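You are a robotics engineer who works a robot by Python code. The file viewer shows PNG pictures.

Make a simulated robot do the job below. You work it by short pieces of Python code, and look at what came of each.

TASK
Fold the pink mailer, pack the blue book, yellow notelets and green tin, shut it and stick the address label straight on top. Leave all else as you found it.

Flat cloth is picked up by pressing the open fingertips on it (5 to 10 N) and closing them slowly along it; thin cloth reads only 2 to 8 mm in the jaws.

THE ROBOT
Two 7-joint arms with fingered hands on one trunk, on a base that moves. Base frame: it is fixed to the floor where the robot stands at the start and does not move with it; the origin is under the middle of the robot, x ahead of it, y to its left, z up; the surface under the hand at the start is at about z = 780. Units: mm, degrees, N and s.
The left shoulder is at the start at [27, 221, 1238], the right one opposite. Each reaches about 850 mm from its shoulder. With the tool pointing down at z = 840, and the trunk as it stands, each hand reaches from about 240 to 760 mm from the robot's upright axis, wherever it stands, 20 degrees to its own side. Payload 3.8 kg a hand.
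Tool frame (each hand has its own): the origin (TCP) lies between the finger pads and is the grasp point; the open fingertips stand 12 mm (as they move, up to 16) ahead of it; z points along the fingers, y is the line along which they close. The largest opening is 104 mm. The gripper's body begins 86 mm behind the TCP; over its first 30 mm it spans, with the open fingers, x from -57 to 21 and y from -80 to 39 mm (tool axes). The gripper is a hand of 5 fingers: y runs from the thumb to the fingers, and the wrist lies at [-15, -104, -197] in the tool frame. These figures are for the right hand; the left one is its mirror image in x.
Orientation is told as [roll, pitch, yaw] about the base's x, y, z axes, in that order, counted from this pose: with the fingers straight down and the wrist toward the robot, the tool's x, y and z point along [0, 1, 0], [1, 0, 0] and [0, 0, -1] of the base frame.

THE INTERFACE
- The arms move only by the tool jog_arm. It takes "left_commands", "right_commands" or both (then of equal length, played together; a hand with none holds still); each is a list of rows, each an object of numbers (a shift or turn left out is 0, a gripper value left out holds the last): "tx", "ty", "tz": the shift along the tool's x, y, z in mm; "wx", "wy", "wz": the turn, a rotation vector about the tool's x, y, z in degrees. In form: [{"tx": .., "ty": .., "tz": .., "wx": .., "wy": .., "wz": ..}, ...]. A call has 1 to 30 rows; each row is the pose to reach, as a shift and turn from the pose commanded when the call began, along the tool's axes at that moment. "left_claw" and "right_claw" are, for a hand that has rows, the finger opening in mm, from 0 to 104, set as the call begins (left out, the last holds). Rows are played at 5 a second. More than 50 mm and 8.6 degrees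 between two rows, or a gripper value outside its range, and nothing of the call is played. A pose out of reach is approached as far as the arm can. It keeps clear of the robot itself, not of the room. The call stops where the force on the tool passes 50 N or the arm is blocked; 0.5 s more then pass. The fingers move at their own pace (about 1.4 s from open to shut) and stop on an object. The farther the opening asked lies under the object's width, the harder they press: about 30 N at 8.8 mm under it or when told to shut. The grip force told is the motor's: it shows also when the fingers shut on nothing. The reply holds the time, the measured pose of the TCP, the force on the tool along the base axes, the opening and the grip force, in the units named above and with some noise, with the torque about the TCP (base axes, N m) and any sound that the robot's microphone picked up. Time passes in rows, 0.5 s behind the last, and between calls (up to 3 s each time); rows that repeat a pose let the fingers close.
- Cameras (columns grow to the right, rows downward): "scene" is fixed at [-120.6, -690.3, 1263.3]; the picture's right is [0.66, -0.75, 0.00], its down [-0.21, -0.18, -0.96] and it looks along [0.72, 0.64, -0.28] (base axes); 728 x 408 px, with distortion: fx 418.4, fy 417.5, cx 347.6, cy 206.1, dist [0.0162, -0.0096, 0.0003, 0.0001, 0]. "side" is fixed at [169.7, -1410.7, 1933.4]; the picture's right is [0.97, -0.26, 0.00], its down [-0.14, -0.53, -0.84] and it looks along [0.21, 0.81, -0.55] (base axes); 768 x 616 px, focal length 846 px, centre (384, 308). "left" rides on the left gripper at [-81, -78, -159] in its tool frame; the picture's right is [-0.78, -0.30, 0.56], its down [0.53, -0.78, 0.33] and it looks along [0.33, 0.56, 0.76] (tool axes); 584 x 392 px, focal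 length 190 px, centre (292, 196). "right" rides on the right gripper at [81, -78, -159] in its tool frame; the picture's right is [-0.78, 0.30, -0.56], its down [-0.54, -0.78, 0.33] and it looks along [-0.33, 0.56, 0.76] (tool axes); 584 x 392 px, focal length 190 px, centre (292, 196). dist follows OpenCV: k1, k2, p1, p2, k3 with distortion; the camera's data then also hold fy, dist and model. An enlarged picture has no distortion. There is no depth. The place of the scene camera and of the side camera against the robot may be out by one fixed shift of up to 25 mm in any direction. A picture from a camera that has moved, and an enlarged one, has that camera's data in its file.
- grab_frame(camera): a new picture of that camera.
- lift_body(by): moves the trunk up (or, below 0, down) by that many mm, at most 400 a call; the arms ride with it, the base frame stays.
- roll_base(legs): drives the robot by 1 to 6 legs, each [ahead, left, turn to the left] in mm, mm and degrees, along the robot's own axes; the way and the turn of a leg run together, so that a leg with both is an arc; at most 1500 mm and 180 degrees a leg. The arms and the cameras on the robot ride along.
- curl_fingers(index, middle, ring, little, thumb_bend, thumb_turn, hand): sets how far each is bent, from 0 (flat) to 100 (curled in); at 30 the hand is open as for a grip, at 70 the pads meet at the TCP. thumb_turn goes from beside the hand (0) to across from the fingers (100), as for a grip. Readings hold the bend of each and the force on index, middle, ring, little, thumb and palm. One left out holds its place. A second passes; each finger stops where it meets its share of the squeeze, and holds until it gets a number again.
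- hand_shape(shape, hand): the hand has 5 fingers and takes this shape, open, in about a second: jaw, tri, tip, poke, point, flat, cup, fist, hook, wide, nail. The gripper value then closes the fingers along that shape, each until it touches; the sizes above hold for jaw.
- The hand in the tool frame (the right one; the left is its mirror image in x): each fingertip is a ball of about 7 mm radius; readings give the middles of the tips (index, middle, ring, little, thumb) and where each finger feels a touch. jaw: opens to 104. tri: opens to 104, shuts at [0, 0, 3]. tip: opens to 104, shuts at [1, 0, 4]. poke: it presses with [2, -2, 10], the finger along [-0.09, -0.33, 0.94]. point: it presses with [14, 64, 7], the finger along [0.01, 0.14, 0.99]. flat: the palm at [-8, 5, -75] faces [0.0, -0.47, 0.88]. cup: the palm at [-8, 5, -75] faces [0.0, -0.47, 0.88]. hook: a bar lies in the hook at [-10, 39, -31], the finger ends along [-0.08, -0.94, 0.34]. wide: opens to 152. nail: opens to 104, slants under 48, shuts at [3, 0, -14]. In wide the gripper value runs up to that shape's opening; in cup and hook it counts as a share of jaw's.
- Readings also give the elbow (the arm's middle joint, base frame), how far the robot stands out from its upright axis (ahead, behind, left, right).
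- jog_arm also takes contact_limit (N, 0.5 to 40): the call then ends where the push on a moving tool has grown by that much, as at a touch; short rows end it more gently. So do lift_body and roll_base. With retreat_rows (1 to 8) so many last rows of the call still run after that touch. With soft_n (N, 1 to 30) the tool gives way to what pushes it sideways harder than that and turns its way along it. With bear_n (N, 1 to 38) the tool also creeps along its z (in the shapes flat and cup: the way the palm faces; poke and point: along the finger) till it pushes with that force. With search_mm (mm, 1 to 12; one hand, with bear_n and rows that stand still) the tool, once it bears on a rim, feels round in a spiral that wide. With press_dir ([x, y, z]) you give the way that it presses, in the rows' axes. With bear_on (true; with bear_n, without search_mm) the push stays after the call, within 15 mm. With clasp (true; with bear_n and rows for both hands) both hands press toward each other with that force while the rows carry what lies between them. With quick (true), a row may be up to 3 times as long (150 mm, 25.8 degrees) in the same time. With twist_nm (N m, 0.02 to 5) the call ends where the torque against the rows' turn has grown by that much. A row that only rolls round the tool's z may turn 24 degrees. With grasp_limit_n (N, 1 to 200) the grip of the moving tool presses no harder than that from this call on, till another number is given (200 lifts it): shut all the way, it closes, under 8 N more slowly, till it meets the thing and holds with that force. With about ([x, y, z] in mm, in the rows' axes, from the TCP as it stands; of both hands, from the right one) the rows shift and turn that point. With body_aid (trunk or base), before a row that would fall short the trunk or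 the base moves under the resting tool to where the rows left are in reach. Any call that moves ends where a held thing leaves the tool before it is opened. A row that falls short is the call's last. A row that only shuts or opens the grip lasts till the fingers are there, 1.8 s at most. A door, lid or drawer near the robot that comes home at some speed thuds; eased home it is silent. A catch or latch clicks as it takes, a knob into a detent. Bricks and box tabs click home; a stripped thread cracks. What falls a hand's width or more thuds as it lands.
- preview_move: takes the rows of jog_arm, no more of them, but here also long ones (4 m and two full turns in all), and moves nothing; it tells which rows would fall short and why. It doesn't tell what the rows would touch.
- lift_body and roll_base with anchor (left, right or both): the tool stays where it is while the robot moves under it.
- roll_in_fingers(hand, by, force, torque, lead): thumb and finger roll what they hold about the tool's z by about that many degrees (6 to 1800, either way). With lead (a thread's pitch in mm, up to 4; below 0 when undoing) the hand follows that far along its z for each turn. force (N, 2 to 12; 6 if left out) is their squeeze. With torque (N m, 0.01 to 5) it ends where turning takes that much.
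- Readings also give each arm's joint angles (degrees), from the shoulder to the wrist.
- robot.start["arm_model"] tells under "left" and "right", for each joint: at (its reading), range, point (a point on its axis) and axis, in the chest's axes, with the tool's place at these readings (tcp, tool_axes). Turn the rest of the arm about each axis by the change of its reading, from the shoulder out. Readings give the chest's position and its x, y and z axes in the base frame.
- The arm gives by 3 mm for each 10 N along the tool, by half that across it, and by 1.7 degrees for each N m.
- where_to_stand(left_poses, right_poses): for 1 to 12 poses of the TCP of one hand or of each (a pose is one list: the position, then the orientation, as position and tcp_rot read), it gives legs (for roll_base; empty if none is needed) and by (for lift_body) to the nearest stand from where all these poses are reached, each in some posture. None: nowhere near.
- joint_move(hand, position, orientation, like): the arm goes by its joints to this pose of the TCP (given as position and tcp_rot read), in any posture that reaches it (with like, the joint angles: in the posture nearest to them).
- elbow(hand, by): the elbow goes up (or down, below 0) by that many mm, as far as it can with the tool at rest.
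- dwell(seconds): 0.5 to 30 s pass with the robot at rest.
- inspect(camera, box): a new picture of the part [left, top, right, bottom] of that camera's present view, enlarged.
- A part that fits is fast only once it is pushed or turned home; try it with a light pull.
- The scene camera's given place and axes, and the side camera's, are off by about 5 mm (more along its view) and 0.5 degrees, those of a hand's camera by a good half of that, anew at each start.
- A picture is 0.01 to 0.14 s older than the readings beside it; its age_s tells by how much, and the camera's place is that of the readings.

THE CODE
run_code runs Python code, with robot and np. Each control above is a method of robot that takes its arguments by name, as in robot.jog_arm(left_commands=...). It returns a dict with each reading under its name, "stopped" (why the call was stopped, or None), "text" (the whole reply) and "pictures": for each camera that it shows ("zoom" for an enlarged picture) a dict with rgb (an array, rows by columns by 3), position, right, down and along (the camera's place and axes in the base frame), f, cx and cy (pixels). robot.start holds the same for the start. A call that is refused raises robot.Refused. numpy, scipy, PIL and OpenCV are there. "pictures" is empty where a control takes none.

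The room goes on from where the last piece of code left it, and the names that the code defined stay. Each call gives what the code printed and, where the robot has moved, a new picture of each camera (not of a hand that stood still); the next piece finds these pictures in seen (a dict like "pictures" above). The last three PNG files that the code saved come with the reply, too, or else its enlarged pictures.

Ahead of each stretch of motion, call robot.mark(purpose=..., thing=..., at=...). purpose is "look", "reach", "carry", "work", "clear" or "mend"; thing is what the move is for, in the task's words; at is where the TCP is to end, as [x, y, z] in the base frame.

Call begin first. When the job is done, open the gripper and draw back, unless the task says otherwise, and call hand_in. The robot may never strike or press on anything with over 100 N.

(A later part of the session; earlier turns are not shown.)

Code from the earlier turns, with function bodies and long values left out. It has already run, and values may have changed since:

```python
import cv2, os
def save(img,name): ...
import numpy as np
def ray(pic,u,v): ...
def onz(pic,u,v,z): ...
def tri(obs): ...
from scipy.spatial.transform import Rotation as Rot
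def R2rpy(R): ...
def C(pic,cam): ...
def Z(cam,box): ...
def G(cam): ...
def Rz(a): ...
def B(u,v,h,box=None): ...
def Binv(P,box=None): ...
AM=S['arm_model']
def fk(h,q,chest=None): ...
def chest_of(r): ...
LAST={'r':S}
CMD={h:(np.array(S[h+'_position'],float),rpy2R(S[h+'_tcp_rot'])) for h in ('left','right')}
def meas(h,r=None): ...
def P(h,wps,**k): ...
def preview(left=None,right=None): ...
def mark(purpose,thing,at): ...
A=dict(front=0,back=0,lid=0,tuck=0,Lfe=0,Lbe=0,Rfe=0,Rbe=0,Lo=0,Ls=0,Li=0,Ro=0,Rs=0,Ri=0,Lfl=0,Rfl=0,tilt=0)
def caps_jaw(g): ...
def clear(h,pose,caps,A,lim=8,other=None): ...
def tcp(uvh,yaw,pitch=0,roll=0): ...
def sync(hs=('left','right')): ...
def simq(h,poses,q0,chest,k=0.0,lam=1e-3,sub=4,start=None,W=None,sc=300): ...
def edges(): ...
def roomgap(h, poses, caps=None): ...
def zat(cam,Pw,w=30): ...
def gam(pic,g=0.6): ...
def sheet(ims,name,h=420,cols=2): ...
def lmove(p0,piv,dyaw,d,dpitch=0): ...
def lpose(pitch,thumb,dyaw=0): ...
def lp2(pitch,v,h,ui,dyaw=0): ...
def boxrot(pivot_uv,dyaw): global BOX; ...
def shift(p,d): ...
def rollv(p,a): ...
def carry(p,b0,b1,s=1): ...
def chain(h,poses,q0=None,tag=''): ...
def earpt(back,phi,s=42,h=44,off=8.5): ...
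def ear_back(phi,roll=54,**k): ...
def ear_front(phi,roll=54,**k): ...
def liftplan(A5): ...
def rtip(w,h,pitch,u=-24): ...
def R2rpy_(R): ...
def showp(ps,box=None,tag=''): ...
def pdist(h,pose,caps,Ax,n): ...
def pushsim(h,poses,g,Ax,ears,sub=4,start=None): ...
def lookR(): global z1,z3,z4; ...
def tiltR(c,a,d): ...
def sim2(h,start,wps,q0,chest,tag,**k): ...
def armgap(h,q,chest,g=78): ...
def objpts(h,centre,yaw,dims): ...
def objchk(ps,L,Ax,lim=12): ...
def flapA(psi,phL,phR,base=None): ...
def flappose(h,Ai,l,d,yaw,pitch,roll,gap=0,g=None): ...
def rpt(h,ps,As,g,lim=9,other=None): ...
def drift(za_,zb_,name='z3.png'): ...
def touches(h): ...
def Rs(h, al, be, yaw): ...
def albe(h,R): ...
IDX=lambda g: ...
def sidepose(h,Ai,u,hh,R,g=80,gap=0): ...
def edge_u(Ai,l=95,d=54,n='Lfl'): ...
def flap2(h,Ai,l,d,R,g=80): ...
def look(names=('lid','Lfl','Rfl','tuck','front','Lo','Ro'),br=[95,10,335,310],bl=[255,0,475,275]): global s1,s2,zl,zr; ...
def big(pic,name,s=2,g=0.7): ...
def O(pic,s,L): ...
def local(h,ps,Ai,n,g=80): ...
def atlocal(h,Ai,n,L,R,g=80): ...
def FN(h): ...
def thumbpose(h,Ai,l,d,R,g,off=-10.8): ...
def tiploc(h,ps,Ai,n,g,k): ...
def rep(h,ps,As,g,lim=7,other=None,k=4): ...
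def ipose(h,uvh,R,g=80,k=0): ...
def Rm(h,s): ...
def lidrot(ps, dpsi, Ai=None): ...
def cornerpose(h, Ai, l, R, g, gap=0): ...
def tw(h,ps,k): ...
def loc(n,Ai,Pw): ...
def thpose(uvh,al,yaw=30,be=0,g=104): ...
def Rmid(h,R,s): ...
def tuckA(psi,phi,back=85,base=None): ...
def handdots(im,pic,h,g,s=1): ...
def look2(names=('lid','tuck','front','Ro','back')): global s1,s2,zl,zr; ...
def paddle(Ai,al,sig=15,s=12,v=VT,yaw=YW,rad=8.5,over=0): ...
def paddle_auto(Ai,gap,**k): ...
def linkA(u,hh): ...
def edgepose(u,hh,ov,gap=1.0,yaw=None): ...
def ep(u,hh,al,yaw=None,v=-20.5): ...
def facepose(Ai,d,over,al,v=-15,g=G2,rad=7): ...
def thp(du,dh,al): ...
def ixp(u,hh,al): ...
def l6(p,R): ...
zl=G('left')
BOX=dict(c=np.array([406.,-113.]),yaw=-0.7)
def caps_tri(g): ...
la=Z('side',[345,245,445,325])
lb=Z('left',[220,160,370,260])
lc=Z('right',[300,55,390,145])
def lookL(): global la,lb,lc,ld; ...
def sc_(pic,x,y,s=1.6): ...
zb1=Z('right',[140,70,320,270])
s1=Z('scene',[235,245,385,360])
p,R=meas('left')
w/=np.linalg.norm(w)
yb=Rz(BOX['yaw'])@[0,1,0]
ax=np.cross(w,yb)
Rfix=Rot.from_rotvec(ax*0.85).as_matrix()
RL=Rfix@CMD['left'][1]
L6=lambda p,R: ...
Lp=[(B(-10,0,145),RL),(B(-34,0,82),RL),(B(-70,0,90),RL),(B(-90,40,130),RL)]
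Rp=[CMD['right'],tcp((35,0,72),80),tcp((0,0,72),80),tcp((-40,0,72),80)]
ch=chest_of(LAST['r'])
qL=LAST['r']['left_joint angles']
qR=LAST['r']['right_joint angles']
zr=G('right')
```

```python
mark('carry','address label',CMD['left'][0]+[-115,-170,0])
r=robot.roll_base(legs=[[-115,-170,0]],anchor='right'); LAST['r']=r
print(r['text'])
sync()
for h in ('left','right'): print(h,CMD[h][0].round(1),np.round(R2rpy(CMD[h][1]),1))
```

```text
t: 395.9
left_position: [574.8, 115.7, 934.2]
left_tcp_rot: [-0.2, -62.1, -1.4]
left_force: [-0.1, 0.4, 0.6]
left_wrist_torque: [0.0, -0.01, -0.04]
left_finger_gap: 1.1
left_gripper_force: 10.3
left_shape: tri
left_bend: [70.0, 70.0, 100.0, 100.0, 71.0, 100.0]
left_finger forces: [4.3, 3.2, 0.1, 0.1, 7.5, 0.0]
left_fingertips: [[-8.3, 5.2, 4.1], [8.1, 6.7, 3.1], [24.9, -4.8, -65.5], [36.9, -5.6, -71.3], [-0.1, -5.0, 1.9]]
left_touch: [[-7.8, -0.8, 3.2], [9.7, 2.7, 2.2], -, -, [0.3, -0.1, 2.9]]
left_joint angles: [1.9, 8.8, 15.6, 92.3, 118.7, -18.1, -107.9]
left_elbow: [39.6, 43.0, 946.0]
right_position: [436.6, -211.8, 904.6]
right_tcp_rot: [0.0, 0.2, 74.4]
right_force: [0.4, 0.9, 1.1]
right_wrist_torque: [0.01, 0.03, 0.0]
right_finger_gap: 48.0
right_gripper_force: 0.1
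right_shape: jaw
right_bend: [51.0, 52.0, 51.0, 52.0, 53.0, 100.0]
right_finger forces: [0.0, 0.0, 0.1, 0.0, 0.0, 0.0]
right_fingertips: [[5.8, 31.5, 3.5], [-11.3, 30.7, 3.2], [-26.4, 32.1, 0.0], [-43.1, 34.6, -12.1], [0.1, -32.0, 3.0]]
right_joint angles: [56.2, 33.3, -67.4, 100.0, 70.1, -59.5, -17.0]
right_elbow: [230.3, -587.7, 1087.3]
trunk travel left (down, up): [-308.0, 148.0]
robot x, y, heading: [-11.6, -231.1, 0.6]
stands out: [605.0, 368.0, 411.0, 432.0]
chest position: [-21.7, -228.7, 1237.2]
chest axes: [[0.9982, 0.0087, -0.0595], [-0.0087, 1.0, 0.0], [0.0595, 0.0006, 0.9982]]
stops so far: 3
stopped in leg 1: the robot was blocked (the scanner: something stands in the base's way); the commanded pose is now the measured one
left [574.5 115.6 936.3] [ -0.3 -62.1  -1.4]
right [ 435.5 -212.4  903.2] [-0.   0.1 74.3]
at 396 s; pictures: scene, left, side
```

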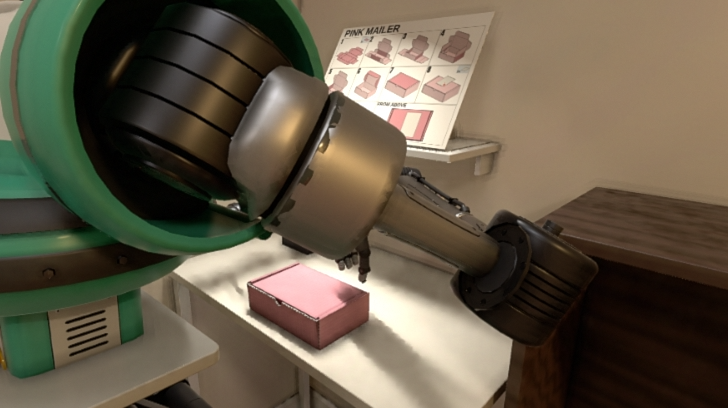

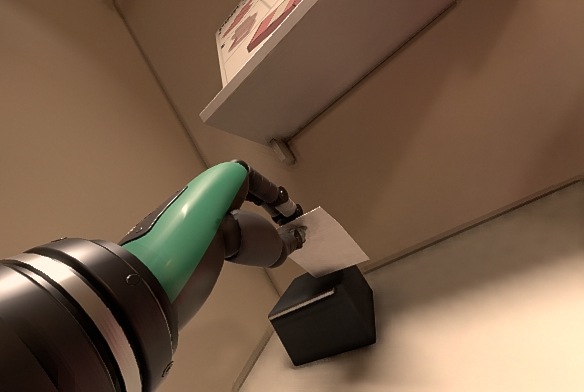

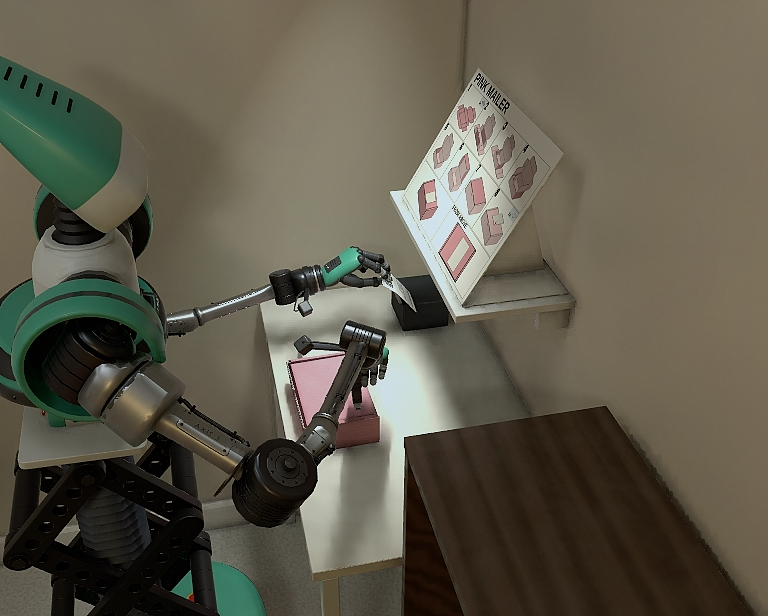

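```python
print('red thing',[onz(zl,290,55,z).round() for z in (0,100,300)])
print('floor corners seen',[onz(zl,x,y,0).round() for x,y in ((242,2),(345,2),(272,75),(322,48))])
S0=robot.start['pictures']; print(list(S0))
sheet([gam(S0[k])['rgb'] for k in S0],'a.png',h=520)
zr=G('right'); big(zr,'b.png',2,0.6)
save(cv2.resize(gam(zl,0.5)['rgb'][0:90,230:360],None,fx=6,fy=6,interpolation=cv2.INTER_CUBIC),'c.png')
sd=G('side'); print([onz(sd,x,615,z).round() for z in (0,300) for x in (0,150,300)])
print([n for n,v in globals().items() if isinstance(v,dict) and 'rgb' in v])
```

```text
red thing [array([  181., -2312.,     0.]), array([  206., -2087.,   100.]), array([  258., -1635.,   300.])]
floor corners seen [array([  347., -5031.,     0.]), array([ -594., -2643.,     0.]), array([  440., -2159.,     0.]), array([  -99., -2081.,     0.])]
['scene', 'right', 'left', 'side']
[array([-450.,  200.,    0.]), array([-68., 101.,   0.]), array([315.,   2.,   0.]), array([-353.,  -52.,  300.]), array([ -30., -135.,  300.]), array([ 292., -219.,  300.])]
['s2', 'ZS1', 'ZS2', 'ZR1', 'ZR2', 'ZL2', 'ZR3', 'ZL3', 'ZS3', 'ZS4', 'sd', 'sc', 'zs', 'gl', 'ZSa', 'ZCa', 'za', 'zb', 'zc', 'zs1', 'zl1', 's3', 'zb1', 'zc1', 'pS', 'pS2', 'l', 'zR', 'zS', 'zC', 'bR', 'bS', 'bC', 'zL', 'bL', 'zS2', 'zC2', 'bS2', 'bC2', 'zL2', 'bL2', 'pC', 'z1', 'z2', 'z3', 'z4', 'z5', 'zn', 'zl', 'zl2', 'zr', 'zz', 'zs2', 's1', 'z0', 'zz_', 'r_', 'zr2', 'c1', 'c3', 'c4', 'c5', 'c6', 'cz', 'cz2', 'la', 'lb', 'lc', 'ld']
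at 396 s; pictures: a.png, b.png, c.png
```

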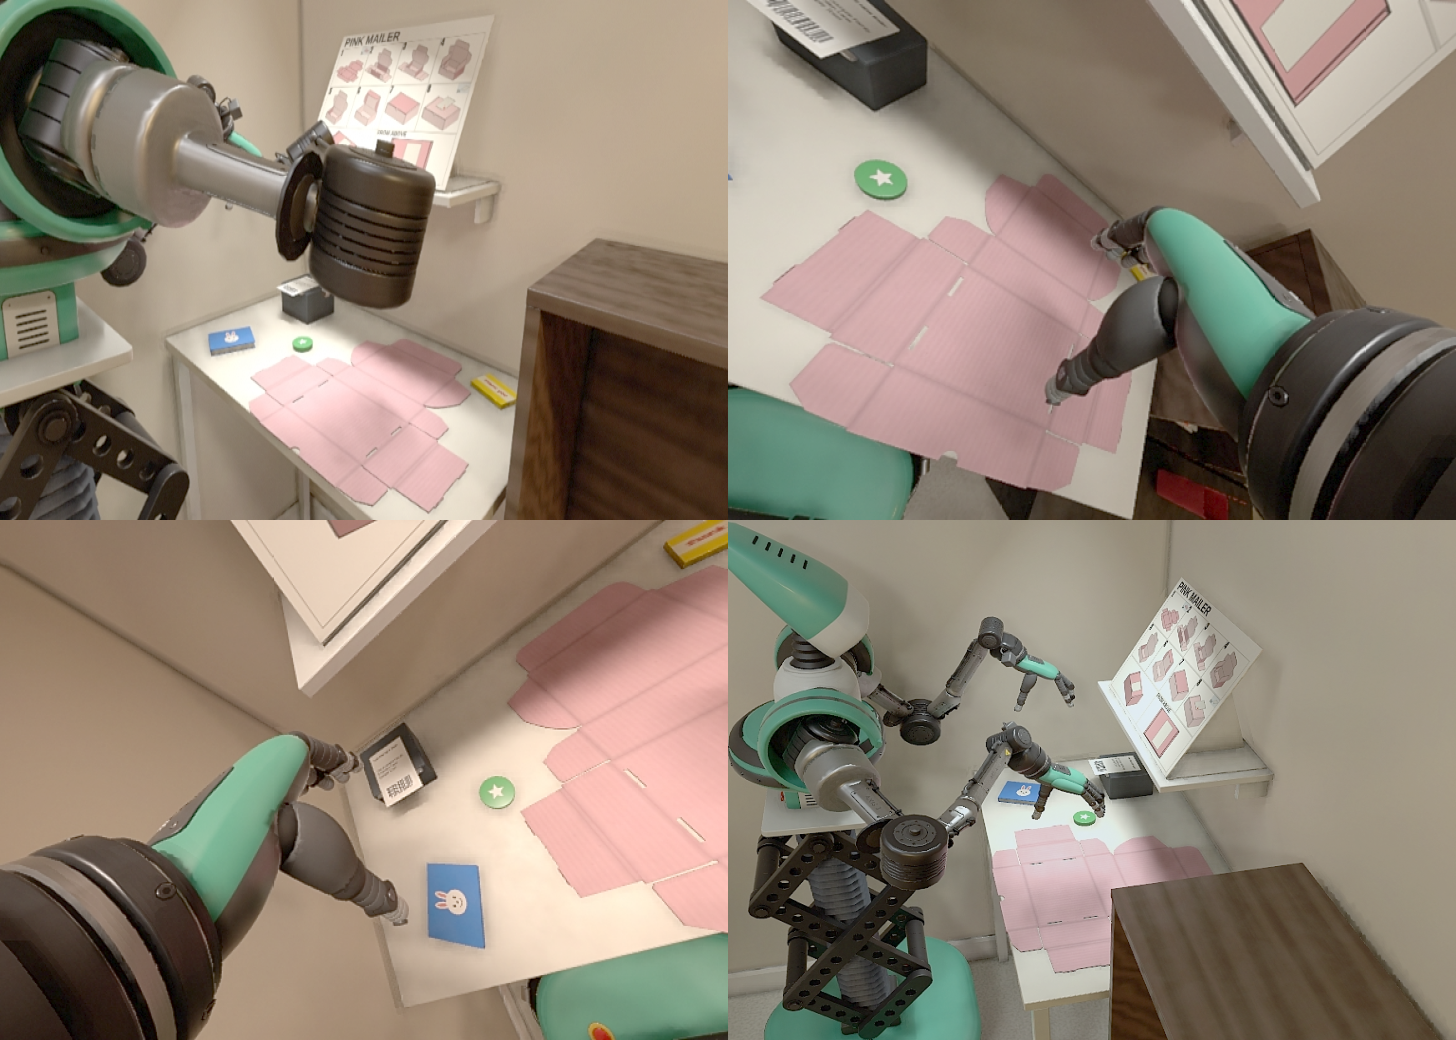

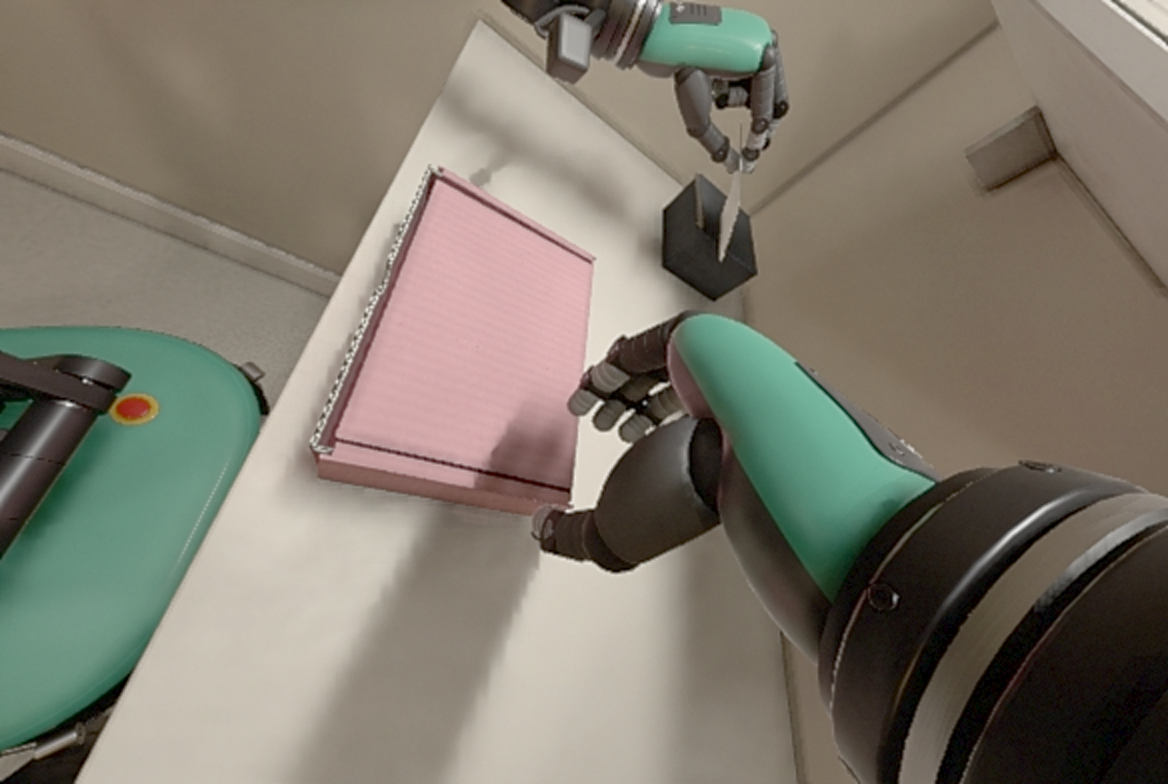

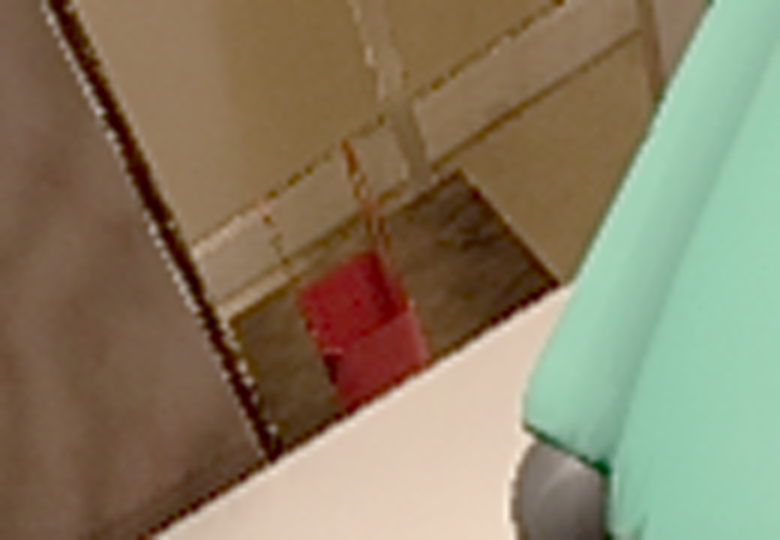

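```python
p0=C(S0['right'],'right')
big(p0,'a.png',2,0.45)
for z in (0,200,350,450): print(z,[onz(p0,x,y,z).round() for x,y in ((206,360),(222,391))],[onz(zr,x,y,z).round() for x,y in ((55,350),(2,378))])
print('base shell',[onz(zr,x,y,300).round() for x,y in ((128,205),(2,375),(60,163))])
z5=Z('right',[0,300,130,392]); big(z5,'b.png',1.6,0.4)
Lp=[(B(-10,0,145),RL),(B(-34,0,82),RL),(B(-70,0,90),RL)]
print(robot.where_to_stand(left_poses=[L6(*x) for x in Lp])['text'])
pl=P('left',[(B(60,120,165),RL)]+Lp,v=30,w=6,blend=20); preview(left=pl);
ch=chest_of(LAST['r']); qL=LAST['r']['left_joint angles']; qR=LAST['r']['right_joint angles']
sim2('left',CMD['left'],[(B(60,120,165),RL)]+Lp,qL,ch,'L',v=30,w=6);
```

```text
0 [array([ 139., -515.,    0.]), array([  50., -648.,    0.])] [array([ 152., -498.,    0.]), array([  70., -558.,    0.])]
200 [array([ 178., -447.,  200.]), array([ 104., -557.,  200.])] [array([ 188., -454.,  200.]), array([ 122., -502.,  200.])]
350 [array([ 207., -396.,  350.]), array([ 145., -489.,  350.])] [array([ 215., -421.,  350.]), array([ 160., -461.,  350.])]
450 [array([ 226., -362.,  450.]), array([ 172., -443.,  450.])] [array([ 233., -399.,  450.]), array([ 186., -433.,  450.])]
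base shell [array([206., -64., 300.]), array([ 145., -470.,  300.]), array([ 19.,  10., 300.])]
legs: []
by: 0.0
preview: left hand would fall short: row 7, 8, 9, 10, 11, 12, 13, 14, 15 (row 7: the arm would meet the robot's body; short by 18.0 mm and 0.0 degrees; another posture of the arm reaches the last pose; with body_aid the robot looks for a place from which the rows are in reach)
left fingertips at the last pose, as now bent (base frame): [[342.0, -120.0, 876.0], [341.0, -104.0, 877.0], [275.0, -89.0, 898.0], [269.0, -77.0, 900.0], [335.0, -113.0, 868.0]]
L 15 elbow [-171. -126.  944.] [  24.   39. 1042.] end [-171. -125. 1042.] q [ -47.  -23.   -5.  114.  154.  -35. -172.] margin [ 19.   0. 132.  22.  10.  80.   0.] err 4.3 step 13.0
at 396 s; pictures: scene, side, a.png, b.png
```

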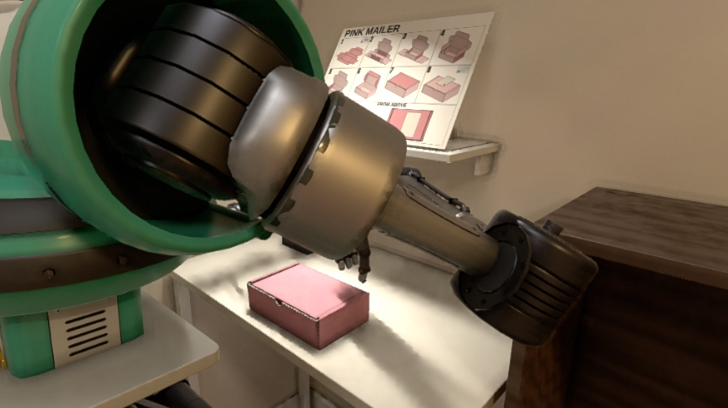

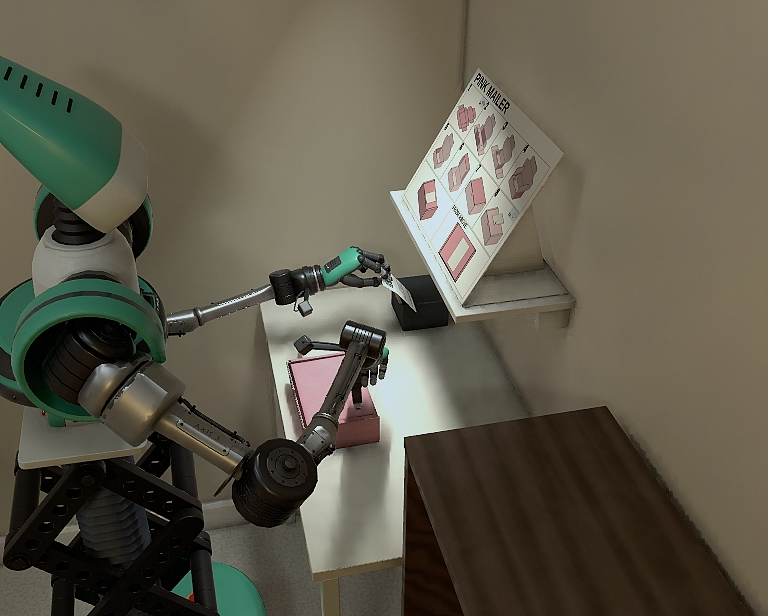

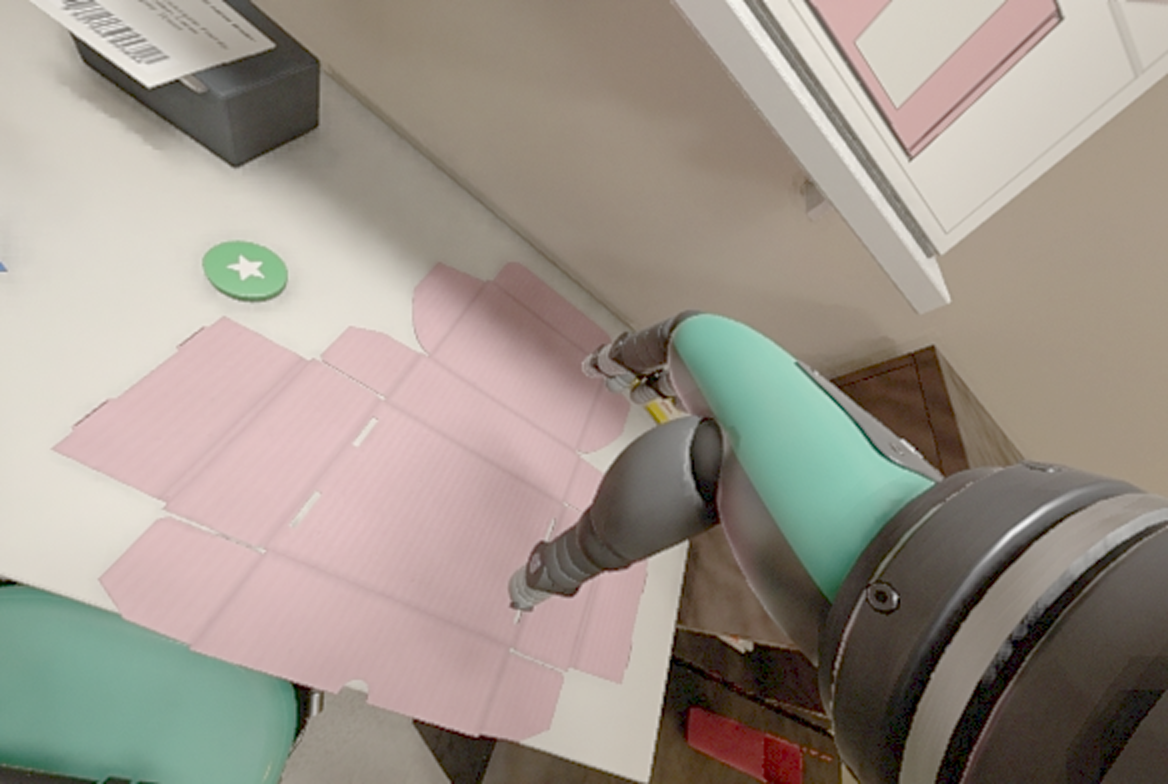

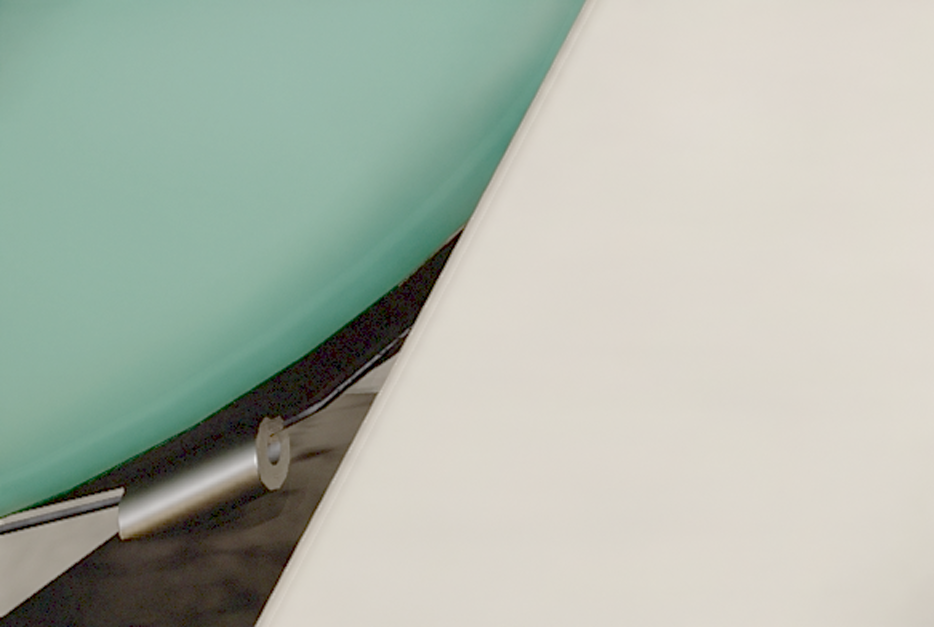

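```python
def swivel(h,q,chest,steps):
    q=np.array(q,float); p0,R0_,_,_=fk(h,q,chest); out=[]; prev=None
    for sgn in steps:
        pp,RR,pts,axs=fk(h,q,chest); J=np.vstack([np.cross(axs,pp-pts).T/300,axs.T]); n=np.linalg.svd(J)[2][-1]
        if prev is None:
            e2=fk(h,q+n,chest)[2][3]; n=n*np.sign((e2-pts[3])[1]*(1 if h=='left' else -1))
        elif n@prev<0: n=-n
        prev=n; q=q+n*sgn
        for it in range(5):
            pp,RR,pts,axs=fk(h,q,chest); e=np.concatenate([(p0-pp)/300,Rot.from_matrix(R0_@RR.T).as_rotvec()]); J=np.vstack([np.cross(axs,pp-pts).T/300,axs.T]); q=q+np.degrees(np.linalg.pinv(J)@e)
        out.append((q.copy(),fk(h,q,chest)[2][3]))
    return out
fam=swivel('left',qL,ch,[6]*24)
for q,e in fam[1::2]:
    print('now',q.round(),e.round())
for i in (5,9,13,17):
  for dx in (0,-80):
    d=np.array([dx,0,0.]); c2=(ch[0]+d,ch[1]); st=(CMD['left'][0]+d,CMD['left'][1])
    sim2('left',st,[(B(40,100,165),RL)]+Lp,fam[i][0],c2,f'{i} dx{dx} ez{fam[i][1][2]:.0f}',v=30,w=6)
```

```text
now [   1.   12.   13.   92.  128.  -15. -114.] [ 33.  61. 950.]
now [   0.   15.   11.   92.  137.  -14. -120.] [ 30.  73. 953.]
now [   0.   17.    9.   92.  146.  -12. -128.] [ 28.  83. 956.]
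now [  -0.   19.    7.   92.  155.  -12. -135.] [ 27.  92. 959.]
now [  -0.   21.    6.   92.  164.  -11. -142.] [ 26.  99. 962.]
now [  -1.   22.    4.   92.  173.  -11. -150.] [ 26. 106. 964.]
now [  -1.   24.    3.   92.  182.  -11. -158.] [ 26. 113. 967.]
now [  -1.   26.    2.   92.  191.  -11. -165.] [ 25. 119. 970.]
now [  -1.   27.    0.   92.  200.  -11. -173.] [ 25. 126. 974.]
now [  -1.   29.   -1.   92.  209.  -12. -180.] [ 26. 134. 978.]
now [  -1.   31.   -3.   92.  218.  -13. -188.] [ 26. 142. 983.]
now [  -0.   34.   -5.   92.  227.  -14. -195.] [ 28. 152. 989.]
5 dx0 ez956 15 elbow [-171. -126.  948.] [  17.   75. 1042.] end [-171. -125. 1042.] q [ -47.  -23.   -5.  114.  154.  -35. -172.] margin [ 19.   0. 138.  21.  10.  80.   0.] err 4.0 step 10.0
5 dx-80 ez956 14 elbow [-192. -124.  943.] [-58.  73. 998.] end [-192. -124.  998.] q [ -32.  -23.   -3.  108.  153.  -27. -172.] margin [ 34.   0. 139.  32.  11.  88.   0.] err 7.4 step 10.0
9 dx0 ez962 15 elbow [-171. -126.  951.] [  15.   90. 1042.] end [-171. -125. 1042.] q [ -47.  -23.   -5.  114.  154.  -35. -172.] margin [ 19.   0. 140.  21.   0.  80.   0.] err 1.9 step 6.0
9 dx-80 ez962 14 elbow [-192. -124.  943.] [-60.  88. 998.] end [-192. -124.  998.] q [ -32.  -23.   -3.  108.  153.  -27. -172.] margin [ 34.   0. 141.  32.   1.  88.   0.] err 3.3 step 6.0
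13 dx0 ez967 15 elbow [-171. -126.  951.] [  15.   90. 1042.] end [-171. -125. 1042.] q [ -47.  -23.   -5.  114.  154.  -35. -172.] margin [ 19.   0. 140.  21.   0.  80.   0.] err 1.8 step 6.0
13 dx-80 ez967 14 elbow [-192. -124.  943.] [-60.  88. 998.] end [-192. -124.  998.] q [ -32.  -23.   -3.  108.  153.  -27. -172.] margin [ 34.   0. 141.  32.   0.  88.   0.] err 3.2 step 6.0
17 dx0 ez974 15 elbow [-171. -126.  951.] [  15.   90. 1042.] end [-171. -125. 1042.] q [ -47.  -23.   -5.  114.  154.  -35. -172.] margin [ 19.   0. 140.  21.   0.  80.   0.] err 1.8 step 6.0
17 dx-80 ez974 14 elbow [-192. -124.  943.] [-60.  88. 998.] end [-192. -124.  998.] q [ -32.  -23.   -3.  108.  153.  -27. -172.] margin [ 34.   0. 141.  32.   0.  88.   0.] err 3.2 step 6.0
at 396 s; pictures: none, as the robot has not moved
```

```python
def ik(h,pose,q0,chest):
    q=np.array(q0,float)
    for it in range(60):
        pp,RR,pts,axs=fk(h,q,chest); e=np.concatenate([(pose[0]-pp)/300,Rot.from_matrix(pose[1]@RR.T).as_rotvec()]); J=np.vstack([np.cross(axs,pp-pts).T/300,axs.T])
        dq=np.degrees(J.T@np.linalg.solve(J@J.T+1e-4*np.eye(6),e)); q=q+dq*min(1,10/np.abs(dq).max())
    return q
for dx in (0,-70):
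    c2=(ch[0]+[dx,0,0],ch[1])
    q=ik('left',Lp[1],[-35,-10,-10,110,0,30,0],c2); print('dx',dx,q.round(),fk('left',q,c2)[2][3].round(),'wrist',fk('left',q,c2)[2][5].round())
    for q_,e in swivel('left',q,c2,[6]*24)[1::3]: print('   ',q_.round(),e.round())
zr=G('right'); sd=G('side')
z6=Z('side',[0,420,260,616]); save(gam(z6,0.5)['rgb'],'a.png')
```

```text
dx 0 [-38. -14.  -9. 110.  -5.  30.  -9.] [-149.  -85. 1005.] wrist [ 148. -109.  866.]
    [-38. -11. -11. 110.   4.  30. -16.] [-149.  -68. 1000.]
    [-36.  -5. -14. 110.  17.  31. -26.] [-147.  -41.  994.]
    [-35.   1. -18. 110.  30.  33. -36.] [-142.  -12.  988.]
    [-32.   8. -22. 110.  43.  37. -45.] [-131.   20.  983.]
    [-29.  15. -28. 110.  55.  42. -53.] [-114.   54.  979.]
    [-24.  23. -35. 110.  65.  49. -58.] [-89.  89. 979.]
    [-17.  30. -43. 110.  74.  57. -62.] [-58. 120. 981.]
    [ -9.  36. -53. 110.  82.  65. -64.] [-23. 145. 987.]
dx -70 [-25. -16.  -6. 103.  -5.  24.  -9.] [-162.  -91.  975.] wrist [ 148. -109.  866.]
    [-25. -13.  -8. 103.   4.  24. -16.] [-162.  -77.  971.]
    [-24.  -8. -11. 103.  18.  25. -27.] [-161.  -55.  966.]
    [-23.  -3. -15. 103.  31.  27. -37.] [-157.  -30.  961.]
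    [-21.   3. -19. 103.  44.  30. -46.] [-149.   -3.  958.]
    [-18.  10. -25. 103.  57.  35. -54.] [-136.   29.  956.]
    [-14.  17. -31. 103.  68.  42. -59.] [-117.   64.  957.]
    [ -9.  25. -40. 103.  78.  50. -63.] [-90.  97. 963.]
    [ -1.  31. -49. 103.  86.  58. -64.] [-58. 124. 973.]
at 396 s; pictures: a.png
```

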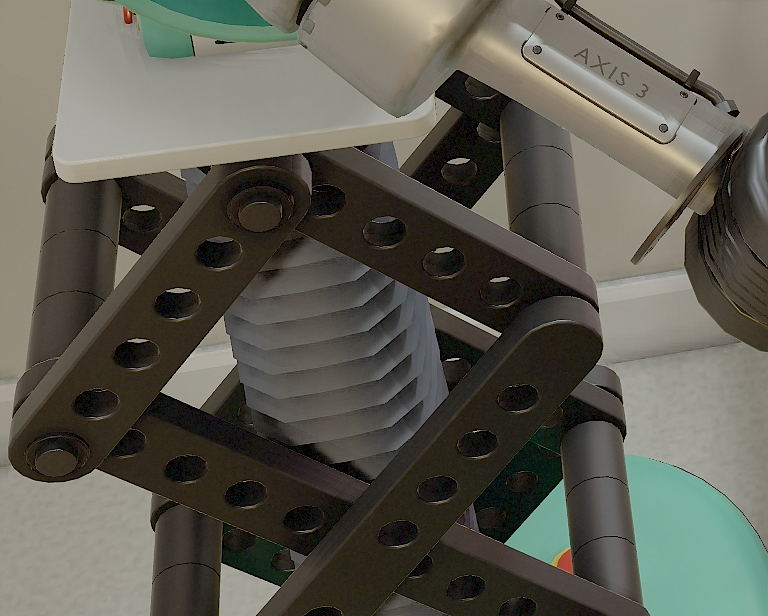

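```python
o,d=ray(z6,572,335); print('roller',(o+d*(-349-o[1])/d[1]).round())
HOV=(B(-10,0,160),RL)
LABT=[np.array(x) for x in ((-37,-35.7,90.6),(39.2,-28.9,93.8))]
def jsim(qa,qb,c2,n=12):
    for s in np.linspace(0,1,n):
        q=qa+(qb-qa)*s; p,R,pts,_=fk('left',q,c2)
        c=clear('left',(p,R),caps_tri(2),A,25,('right',CMD['right'],caps_jaw(48)))
        print(round(s,2),Binv(p).round(),np.round(R2rpy(R)),'far',[Binv(p+R@t).round() for t in LABT],'el',pts[3].round(),c)
c2=(ch[0]+[-90,0,0],ch[1])
q=ik('left',HOV,[-20,10,-20,110,55,35,-55],c2); print(q.round(),fk('left',q,c2)[2][3].round())
for q_,e in swivel('left',q,c2,[6]*9)[0::2]: print('   ',q_.round(),e.round())
jsim(np.array(qL),q,c2)
sim2('left',HOV,Lp[1:],q,c2,'lay',v=10,w=6);
```

```text
roller [ 110. -349.  794.]
[-17.  -3. -16. 112.  63.  17. -70.] [-148.  -33.  952.]
    [-16.  -1. -17. 112.  67.  19. -73.] [-145.  -23.  951.]
    [-15.   4. -20. 112.  75.  23. -77.] [-137.    2.  949.]
    [-12.  10. -24. 112.  82.  29. -80.] [-126.   30.  949.]
    [ -9.  16. -29. 112.  88.  35. -81.] [-110.   59.  952.]
    [ -5.  22. -34. 112.  93.  42. -81.] [-91.  87. 958.]
0.0 [ 76. 231. 152.] [ -0. -62.  -2.] far [array([139., 193.,  78.]), array([146., 269.,  83.])] el [-53.  45. 947.] {}
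0.09 [ 72. 206. 137.] [  0. -59.  -2.] far [array([131., 168.,  61.]), array([139., 244.,  65.])] el [-62.  38. 945.] {}
0.18 [ 67. 181. 126.] [  1. -57.  -3.] far [array([124., 144.,  46.]), array([131., 220.,  51.])] el [-70.  31. 944.] {}
0.27 [ 61. 158. 117.] [  1. -56.  -3.] far [array([115., 121.,  36.]), array([123., 197.,  41.])] el [-79.  24. 943.] {}
0.36 [ 54. 136. 111.] [  1. -55.  -3.] far [array([107.,  99.,  29.]), array([115., 175.,  34.])] el [-87.  17. 943.] {}
0.45 [ 46. 114. 108.] [  1. -54.  -2.] far [array([99., 78., 26.]), array([106., 154.,  31.])] el [-96.  10. 943.] {}
0.55 [ 38.  93. 109.] [  1. -55.  -2.] far [array([91., 57., 27.]), array([ 98., 133.,  32.])] el [-104.    3.  943.] {}
0.64 [ 29.  72. 113.] [  1. -55.  -0.] far [array([84., 37., 32.]), array([ 89., 113.,  36.])] el [-113.   -4.  944.] {}
0.73 [ 20.  53. 120.] [ -0. -56.   1.] far [array([77., 17., 40.]), array([81., 94., 44.])] el [-122.  -12.  946.] {}
0.82 [ 11.  34. 131.] [ -1. -58.   3.] far [array([70., -2., 53.]), array([73., 75., 56.])] el [-131.  -19.  947.] {}
0.91 [  1.  16. 144.] [ -4. -60.   5.] far [array([ 63., -20.,  68.]), array([65., 57., 70.])] el [-139.  -26.  950.] {}
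1.0 [-10.   0. 160.] [ -7. -62.   9.] far [array([ 56., -37.,  88.]), array([57., 40., 88.])] el [-148.  -33.  952.] {}
lay 13 elbow [-173.  -28.  951.] [-144.   30.  961.] end [-173.   30.  961.] q [-22.  10. -24. 107.  56.  35. -54.] margin [ 44.  21. 123.  32. 101.  80. 103.] err 0.0 step 2.0
at 396 s; pictures: none, as the robot has not moved
```

```python
for uvh,like in (((5,90,195),[-10,20,-15,115,95,22,-90]),((0,50,205),[-12,15,-18,115,90,22,-85]),((15,110,180),[-10,22,-15,112,95,22,-90])):
    MID=(B(*uvh),RL)
    q=ik('left',MID,like,c2); print('==',uvh,q.round(),fk('left',q,c2)[2][3].round())
    jsim(np.array(qL),q,c2,n=9)
    sim2('left',MID,[(B(-10,0,145),RL)]+Lp[1:],q,c2,'lay',v=15,w=6);
```

```text
== (5, 90, 195) [-13.  19. -12. 119. 101.  22. -87.] [-125.   81.  960.]
0.0 [ 76. 231. 152.] [ -0. -62.  -2.] far [array([139., 193.,  78.]), array([146., 269.,  83.])] el [-53.  45. 947.] {}
0.12 [ 74. 215. 155.] [  1. -61.  -2.] far [array([135., 178.,  79.]), array([142., 254.,  84.])] el [-62.  50. 947.] {}
0.25 [ 69. 198. 158.] [  2. -60.  -3.] far [array([130., 163.,  81.]), array([136., 239.,  87.])] el [-71.  54. 948.] {}
0.38 [ 63. 181. 162.] [  3. -60.  -2.] far [array([124., 146.,  84.]), array([129., 223.,  90.])] el [-80.  59. 949.] {}
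0.5 [ 55. 163. 167.] [  3. -59.  -2.] far [array([116., 129.,  89.]), array([121., 205.,  95.])] el [-89.  63. 951.] {}
0.62 [ 46. 144. 172.] [  2. -60.  -0.] far [array([107., 110.,  95.]), array([111., 187., 101.])] el [-98.  68. 952.] {}
0.75 [ 34. 126. 179.] [  0. -60.   2.] far [array([ 97.,  91., 103.]), array([ 99., 168., 107.])] el [-107.   72.  954.] {}
0.88 [ 20. 107. 187.] [ -3. -61.   5.] far [array([ 84.,  72., 112.]), array([ 86., 149., 115.])] el [-116.   76.  957.] {}
1.0 [  5.  90. 195.] [ -7. -62.   9.] far [array([ 71.,  53., 123.]), array([ 72., 130., 123.])] el [-125.   81.  960.] {}
lay 15 elbow [-147.   46.  950.] [-119.   77.  963.] end [-147.   73.  963.] q [-17.  19. -32. 107.  69.  43. -61.] margin [ 49.  36. 115.  25.  65.  72.  86.] err 0.0 step 4.0
== (0, 50, 205) [-13.  11. -15. 121. 102.  22. -97.] [-129.   40.  951.]
0.0 [ 76. 231. 152.] [ -0. -62.  -2.] far [array([139., 193.,  78.]), array([146., 269.,  83.])] el [-53.  45. 947.] {}
0.12 [ 74. 207. 154.] [  2. -61.  -3.] far [array([135., 170.,  78.]), array([142., 246.,  84.])] el [-62.  45. 946.] {}
0.25 [ 69. 183. 157.] [  3. -60.  -4.] far [array([130., 147.,  80.]), array([137., 223.,  86.])] el [-71.  44. 946.] {}
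0.38 [ 63. 159. 161.] [  3. -60.  -4.] far [array([124., 124.,  84.]), array([130., 200.,  90.])] el [-81.  43. 946.] {}
0.5 [ 54. 135. 167.] [  3. -60.  -3.] far [array([115., 101.,  90.]), array([121., 177.,  96.])] el [-90.  43. 946.] {}
0.62 [ 44. 112. 174.] [  2. -60.  -1.] far [array([105.,  77.,  98.]), array([110., 154., 103.])] el [-99.  42. 947.] {}
0.75 [ 31.  89. 183.] [  0. -61.   1.] far [array([ 94.,  55., 107.]), array([ 97., 131., 112.])] el [-109.   41.  948.] {}
0.88 [ 16.  69. 193.] [ -2. -61.   4.] far [array([ 80.,  33., 119.]), array([ 83., 110., 122.])] el [-119.   41.  949.] {}
1.0 [  0.  50. 205.] [ -7. -62.   9.] far [array([ 66.,  13., 133.]), array([ 67.,  90., 133.])] el [-129.   40.  951.] {}
lay 14 elbow [-151.   33.  949.] [-123.   68.  962.] end [-151.   68.  962.] q [-17.  18. -31. 107.  68.  42. -61.] margin [ 49.  33. 116.  24.  65.  73.  78.] err 0.0 step 6.0
== (15, 110, 180) [-11.  22. -11. 115.  96.  22. -78.] [-117.   95.  963.]
0.0 [ 76. 231. 152.] [ -0. -62.  -2.] far [array([139., 193.,  78.]), array([146., 269.,  83.])] el [-53.  45. 947.] {}
0.12 [ 74. 218. 152.] [  1. -60.  -2.] far [array([135., 181.,  76.]), array([142., 257.,  81.])] el [-61.  52. 948.] {}
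0.25 [ 71. 204. 153.] [  2. -59.  -2.] far [array([130., 169.,  75.]), array([136., 245.,  81.])] el [-69.  58. 949.] {}
0.38 [ 65. 190. 155.] [  2. -59.  -1.] far [array([125., 156.,  76.]), array([130., 232.,  82.])] el [-77.  64. 950.] {}
0.5 [ 59. 175. 157.] [  2. -58.  -0.] far [array([118., 141.,  79.]), array([122., 217.,  84.])] el [-85.  71. 952.] {}
0.62 [ 51. 160. 161.] [  1. -59.   1.] far [array([111., 126.,  84.]), array([114., 202.,  88.])] el [-93.  77. 954.] {}
0.75 [ 40. 143. 166.] [ -1. -59.   3.] far [array([102., 109.,  90.]), array([104., 185.,  94.])] el [-101.   83.  957.] {}
0.88 [ 29. 127. 173.] [ -3. -60.   5.] far [array([92., 91., 98.]), array([ 94., 168., 100.])] el [-109.   89.  960.] {}
1.0 [ 15. 110. 180.] [ -7. -62.   9.] far [array([ 81.,  73., 108.]), array([ 82., 150., 108.])] el [-117.   95.  963.] {}
lay 16 elbow [-146.   48.  950.] [-117.   92.  963.] end [-146.   74.  963.] q [-16.  19. -33. 107.  70.  44. -61.] margin [ 50.  37. 114.  29.  69.  71.  94.] err 0.0 step 4.0
at 396 s; pictures: none, as the robot has not moved
```

```python
mark('carry','address label',CMD['left'][0]+[-90,0,0])
r=robot.roll_base(legs=[[-90,0,0]],anchor='right'); LAST['r']=r
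print({k:r[k] for k in ('stopped','robot x, y, heading','left_position','left_tcp_rot','left_finger forces','right_position','left_joint angles')})
sync(); ch=chest_of(r); qL=r['left_joint angles']
MID=(B(5,90,195),RL); qM=ik('left',MID,[-13,19,-12,119,101,22,-87],ch); print(qM.round())
jsim(np.array(qL),qM,ch,n=9)
```

```text
{'stopped': None, 'robot x, y, heading': [-95.5, -233.1, 0.6], 'left_position': [484.5, 115.8, 935.2], 'left_tcp_rot': [-0.1, -62.1, -1.3], 'left_finger forces': [4.4, 3.1, 0.0, 0.0, 7.4, 0.1], 'right_position': [436.4, -211.8, 904.2], 'left_joint angles': [1.9, 8.8, 15.6, 92.3, 118.7, -18.1, -107.9]}
[-13.  19. -12. 119. 101.  22. -87.]
0.0 [ 76. 228. 152.] [ -0. -62.  -2.] far [array([139., 190.,  78.]), array([146., 266.,  82.])] el [-54.  43. 947.] {}
0.12 [ 73. 213. 154.] [  1. -61.  -2.] far [array([135., 177.,  78.]), array([141., 253.,  84.])] el [-62.  48. 947.] {}
0.25 [ 69. 197. 157.] [  2. -60.  -3.] far [array([130., 162.,  80.]), array([136., 238.,  86.])] el [-71.  52. 948.] {}
0.38 [ 63. 180. 162.] [  3. -60.  -2.] far [array([123., 145.,  84.]), array([129., 221.,  90.])] el [-80.  57. 949.] {}
0.5 [ 55. 162. 166.] [  3. -59.  -2.] far [array([116., 128.,  89.]), array([120., 204.,  95.])] el [-89.  62. 951.] {}
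0.62 [ 45. 144. 172.] [  2. -60.  -0.] far [array([107., 110.,  95.]), array([110., 186., 101.])] el [-98.  66. 952.] {}
0.75 [ 34. 125. 179.] [ -0. -60.   2.] far [array([ 96.,  91., 103.]), array([ 99., 167., 107.])] el [-107.   70.  955.] {}
0.88 [ 20. 107. 186.] [ -3. -61.   5.] far [array([ 84.,  72., 112.]), array([ 86., 149., 115.])] el [-116.   75.  957.] {}
1.0 [  5.  90. 195.] [ -7. -62.   9.] far [array([ 71.,  53., 123.]), array([ 72., 130., 123.])] el [-125.   79.  960.] {}
at 398 s; pictures: scene, left, side
```

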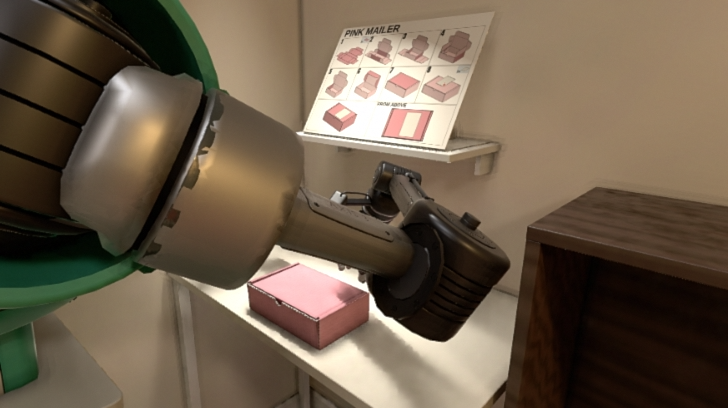

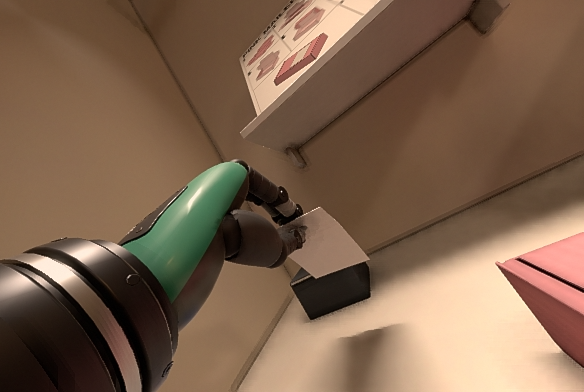

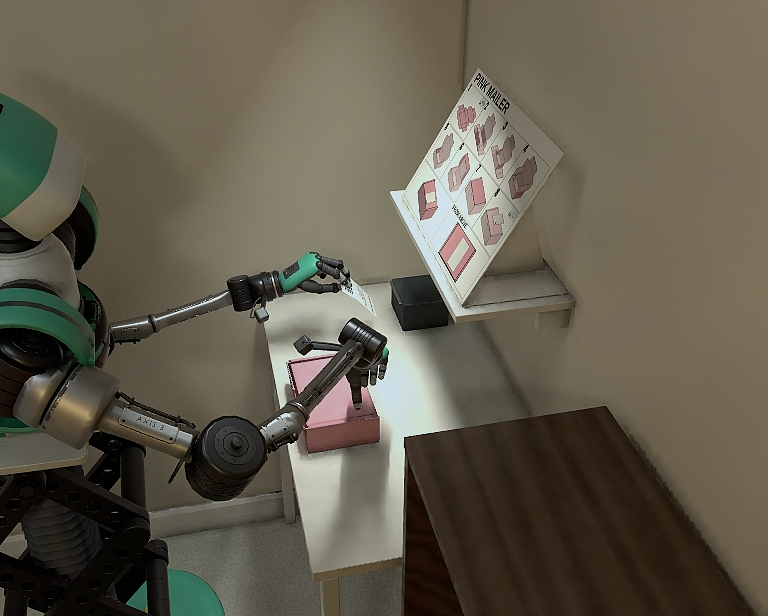

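```python
bR=Z('right',[140,70,320,270]); bC=Z('scene',[235,250,385,355]); bS=Z('side',[275,345,395,460])
mark('carry','address label',MID[0])
r=robot.joint_move(hand='left',position=[float(x) for x in MID[0]],orientation=[float(x) for x in R2rpy(MID[1])],like=[float(x) for x in qM]); LAST['r']=r
print({k:r[k] for k in ('stopped','left_position','left_tcp_rot','left_finger forces','left_joint angles','left_elbow')})
sync(); ch=chest_of(r); qL=r['left_joint angles']
print(Binv(CMD['left'][0]).round(1),np.round(R2rpy(CMD['left'][1]),1))
big(bR,'a.png',2.5,0.8); big(bC,'b.png',2,0.8); big(bS,'c.png',1.6,0.8)
```

```text
{'stopped': None, 'left_position': [412.9, -23.1, 977.8], 'left_tcp_rot': [-6.2, -61.7, 8.4], 'left_finger forces': [4.1, 3.1, 0.1, 0.0, 7.9, 0.0], 'left_joint angles': [-12.4, 19.9, -12.4, 118.7, 101.5, 22.8, -86.7], 'left_elbow': [-126.2, 82.2, 959.5]}
[  5.2  90.  195. ] [ -6.5 -61.7   8.8]
at 400 s; pictures: scene, left, side, a.png, b.png, c.png
```

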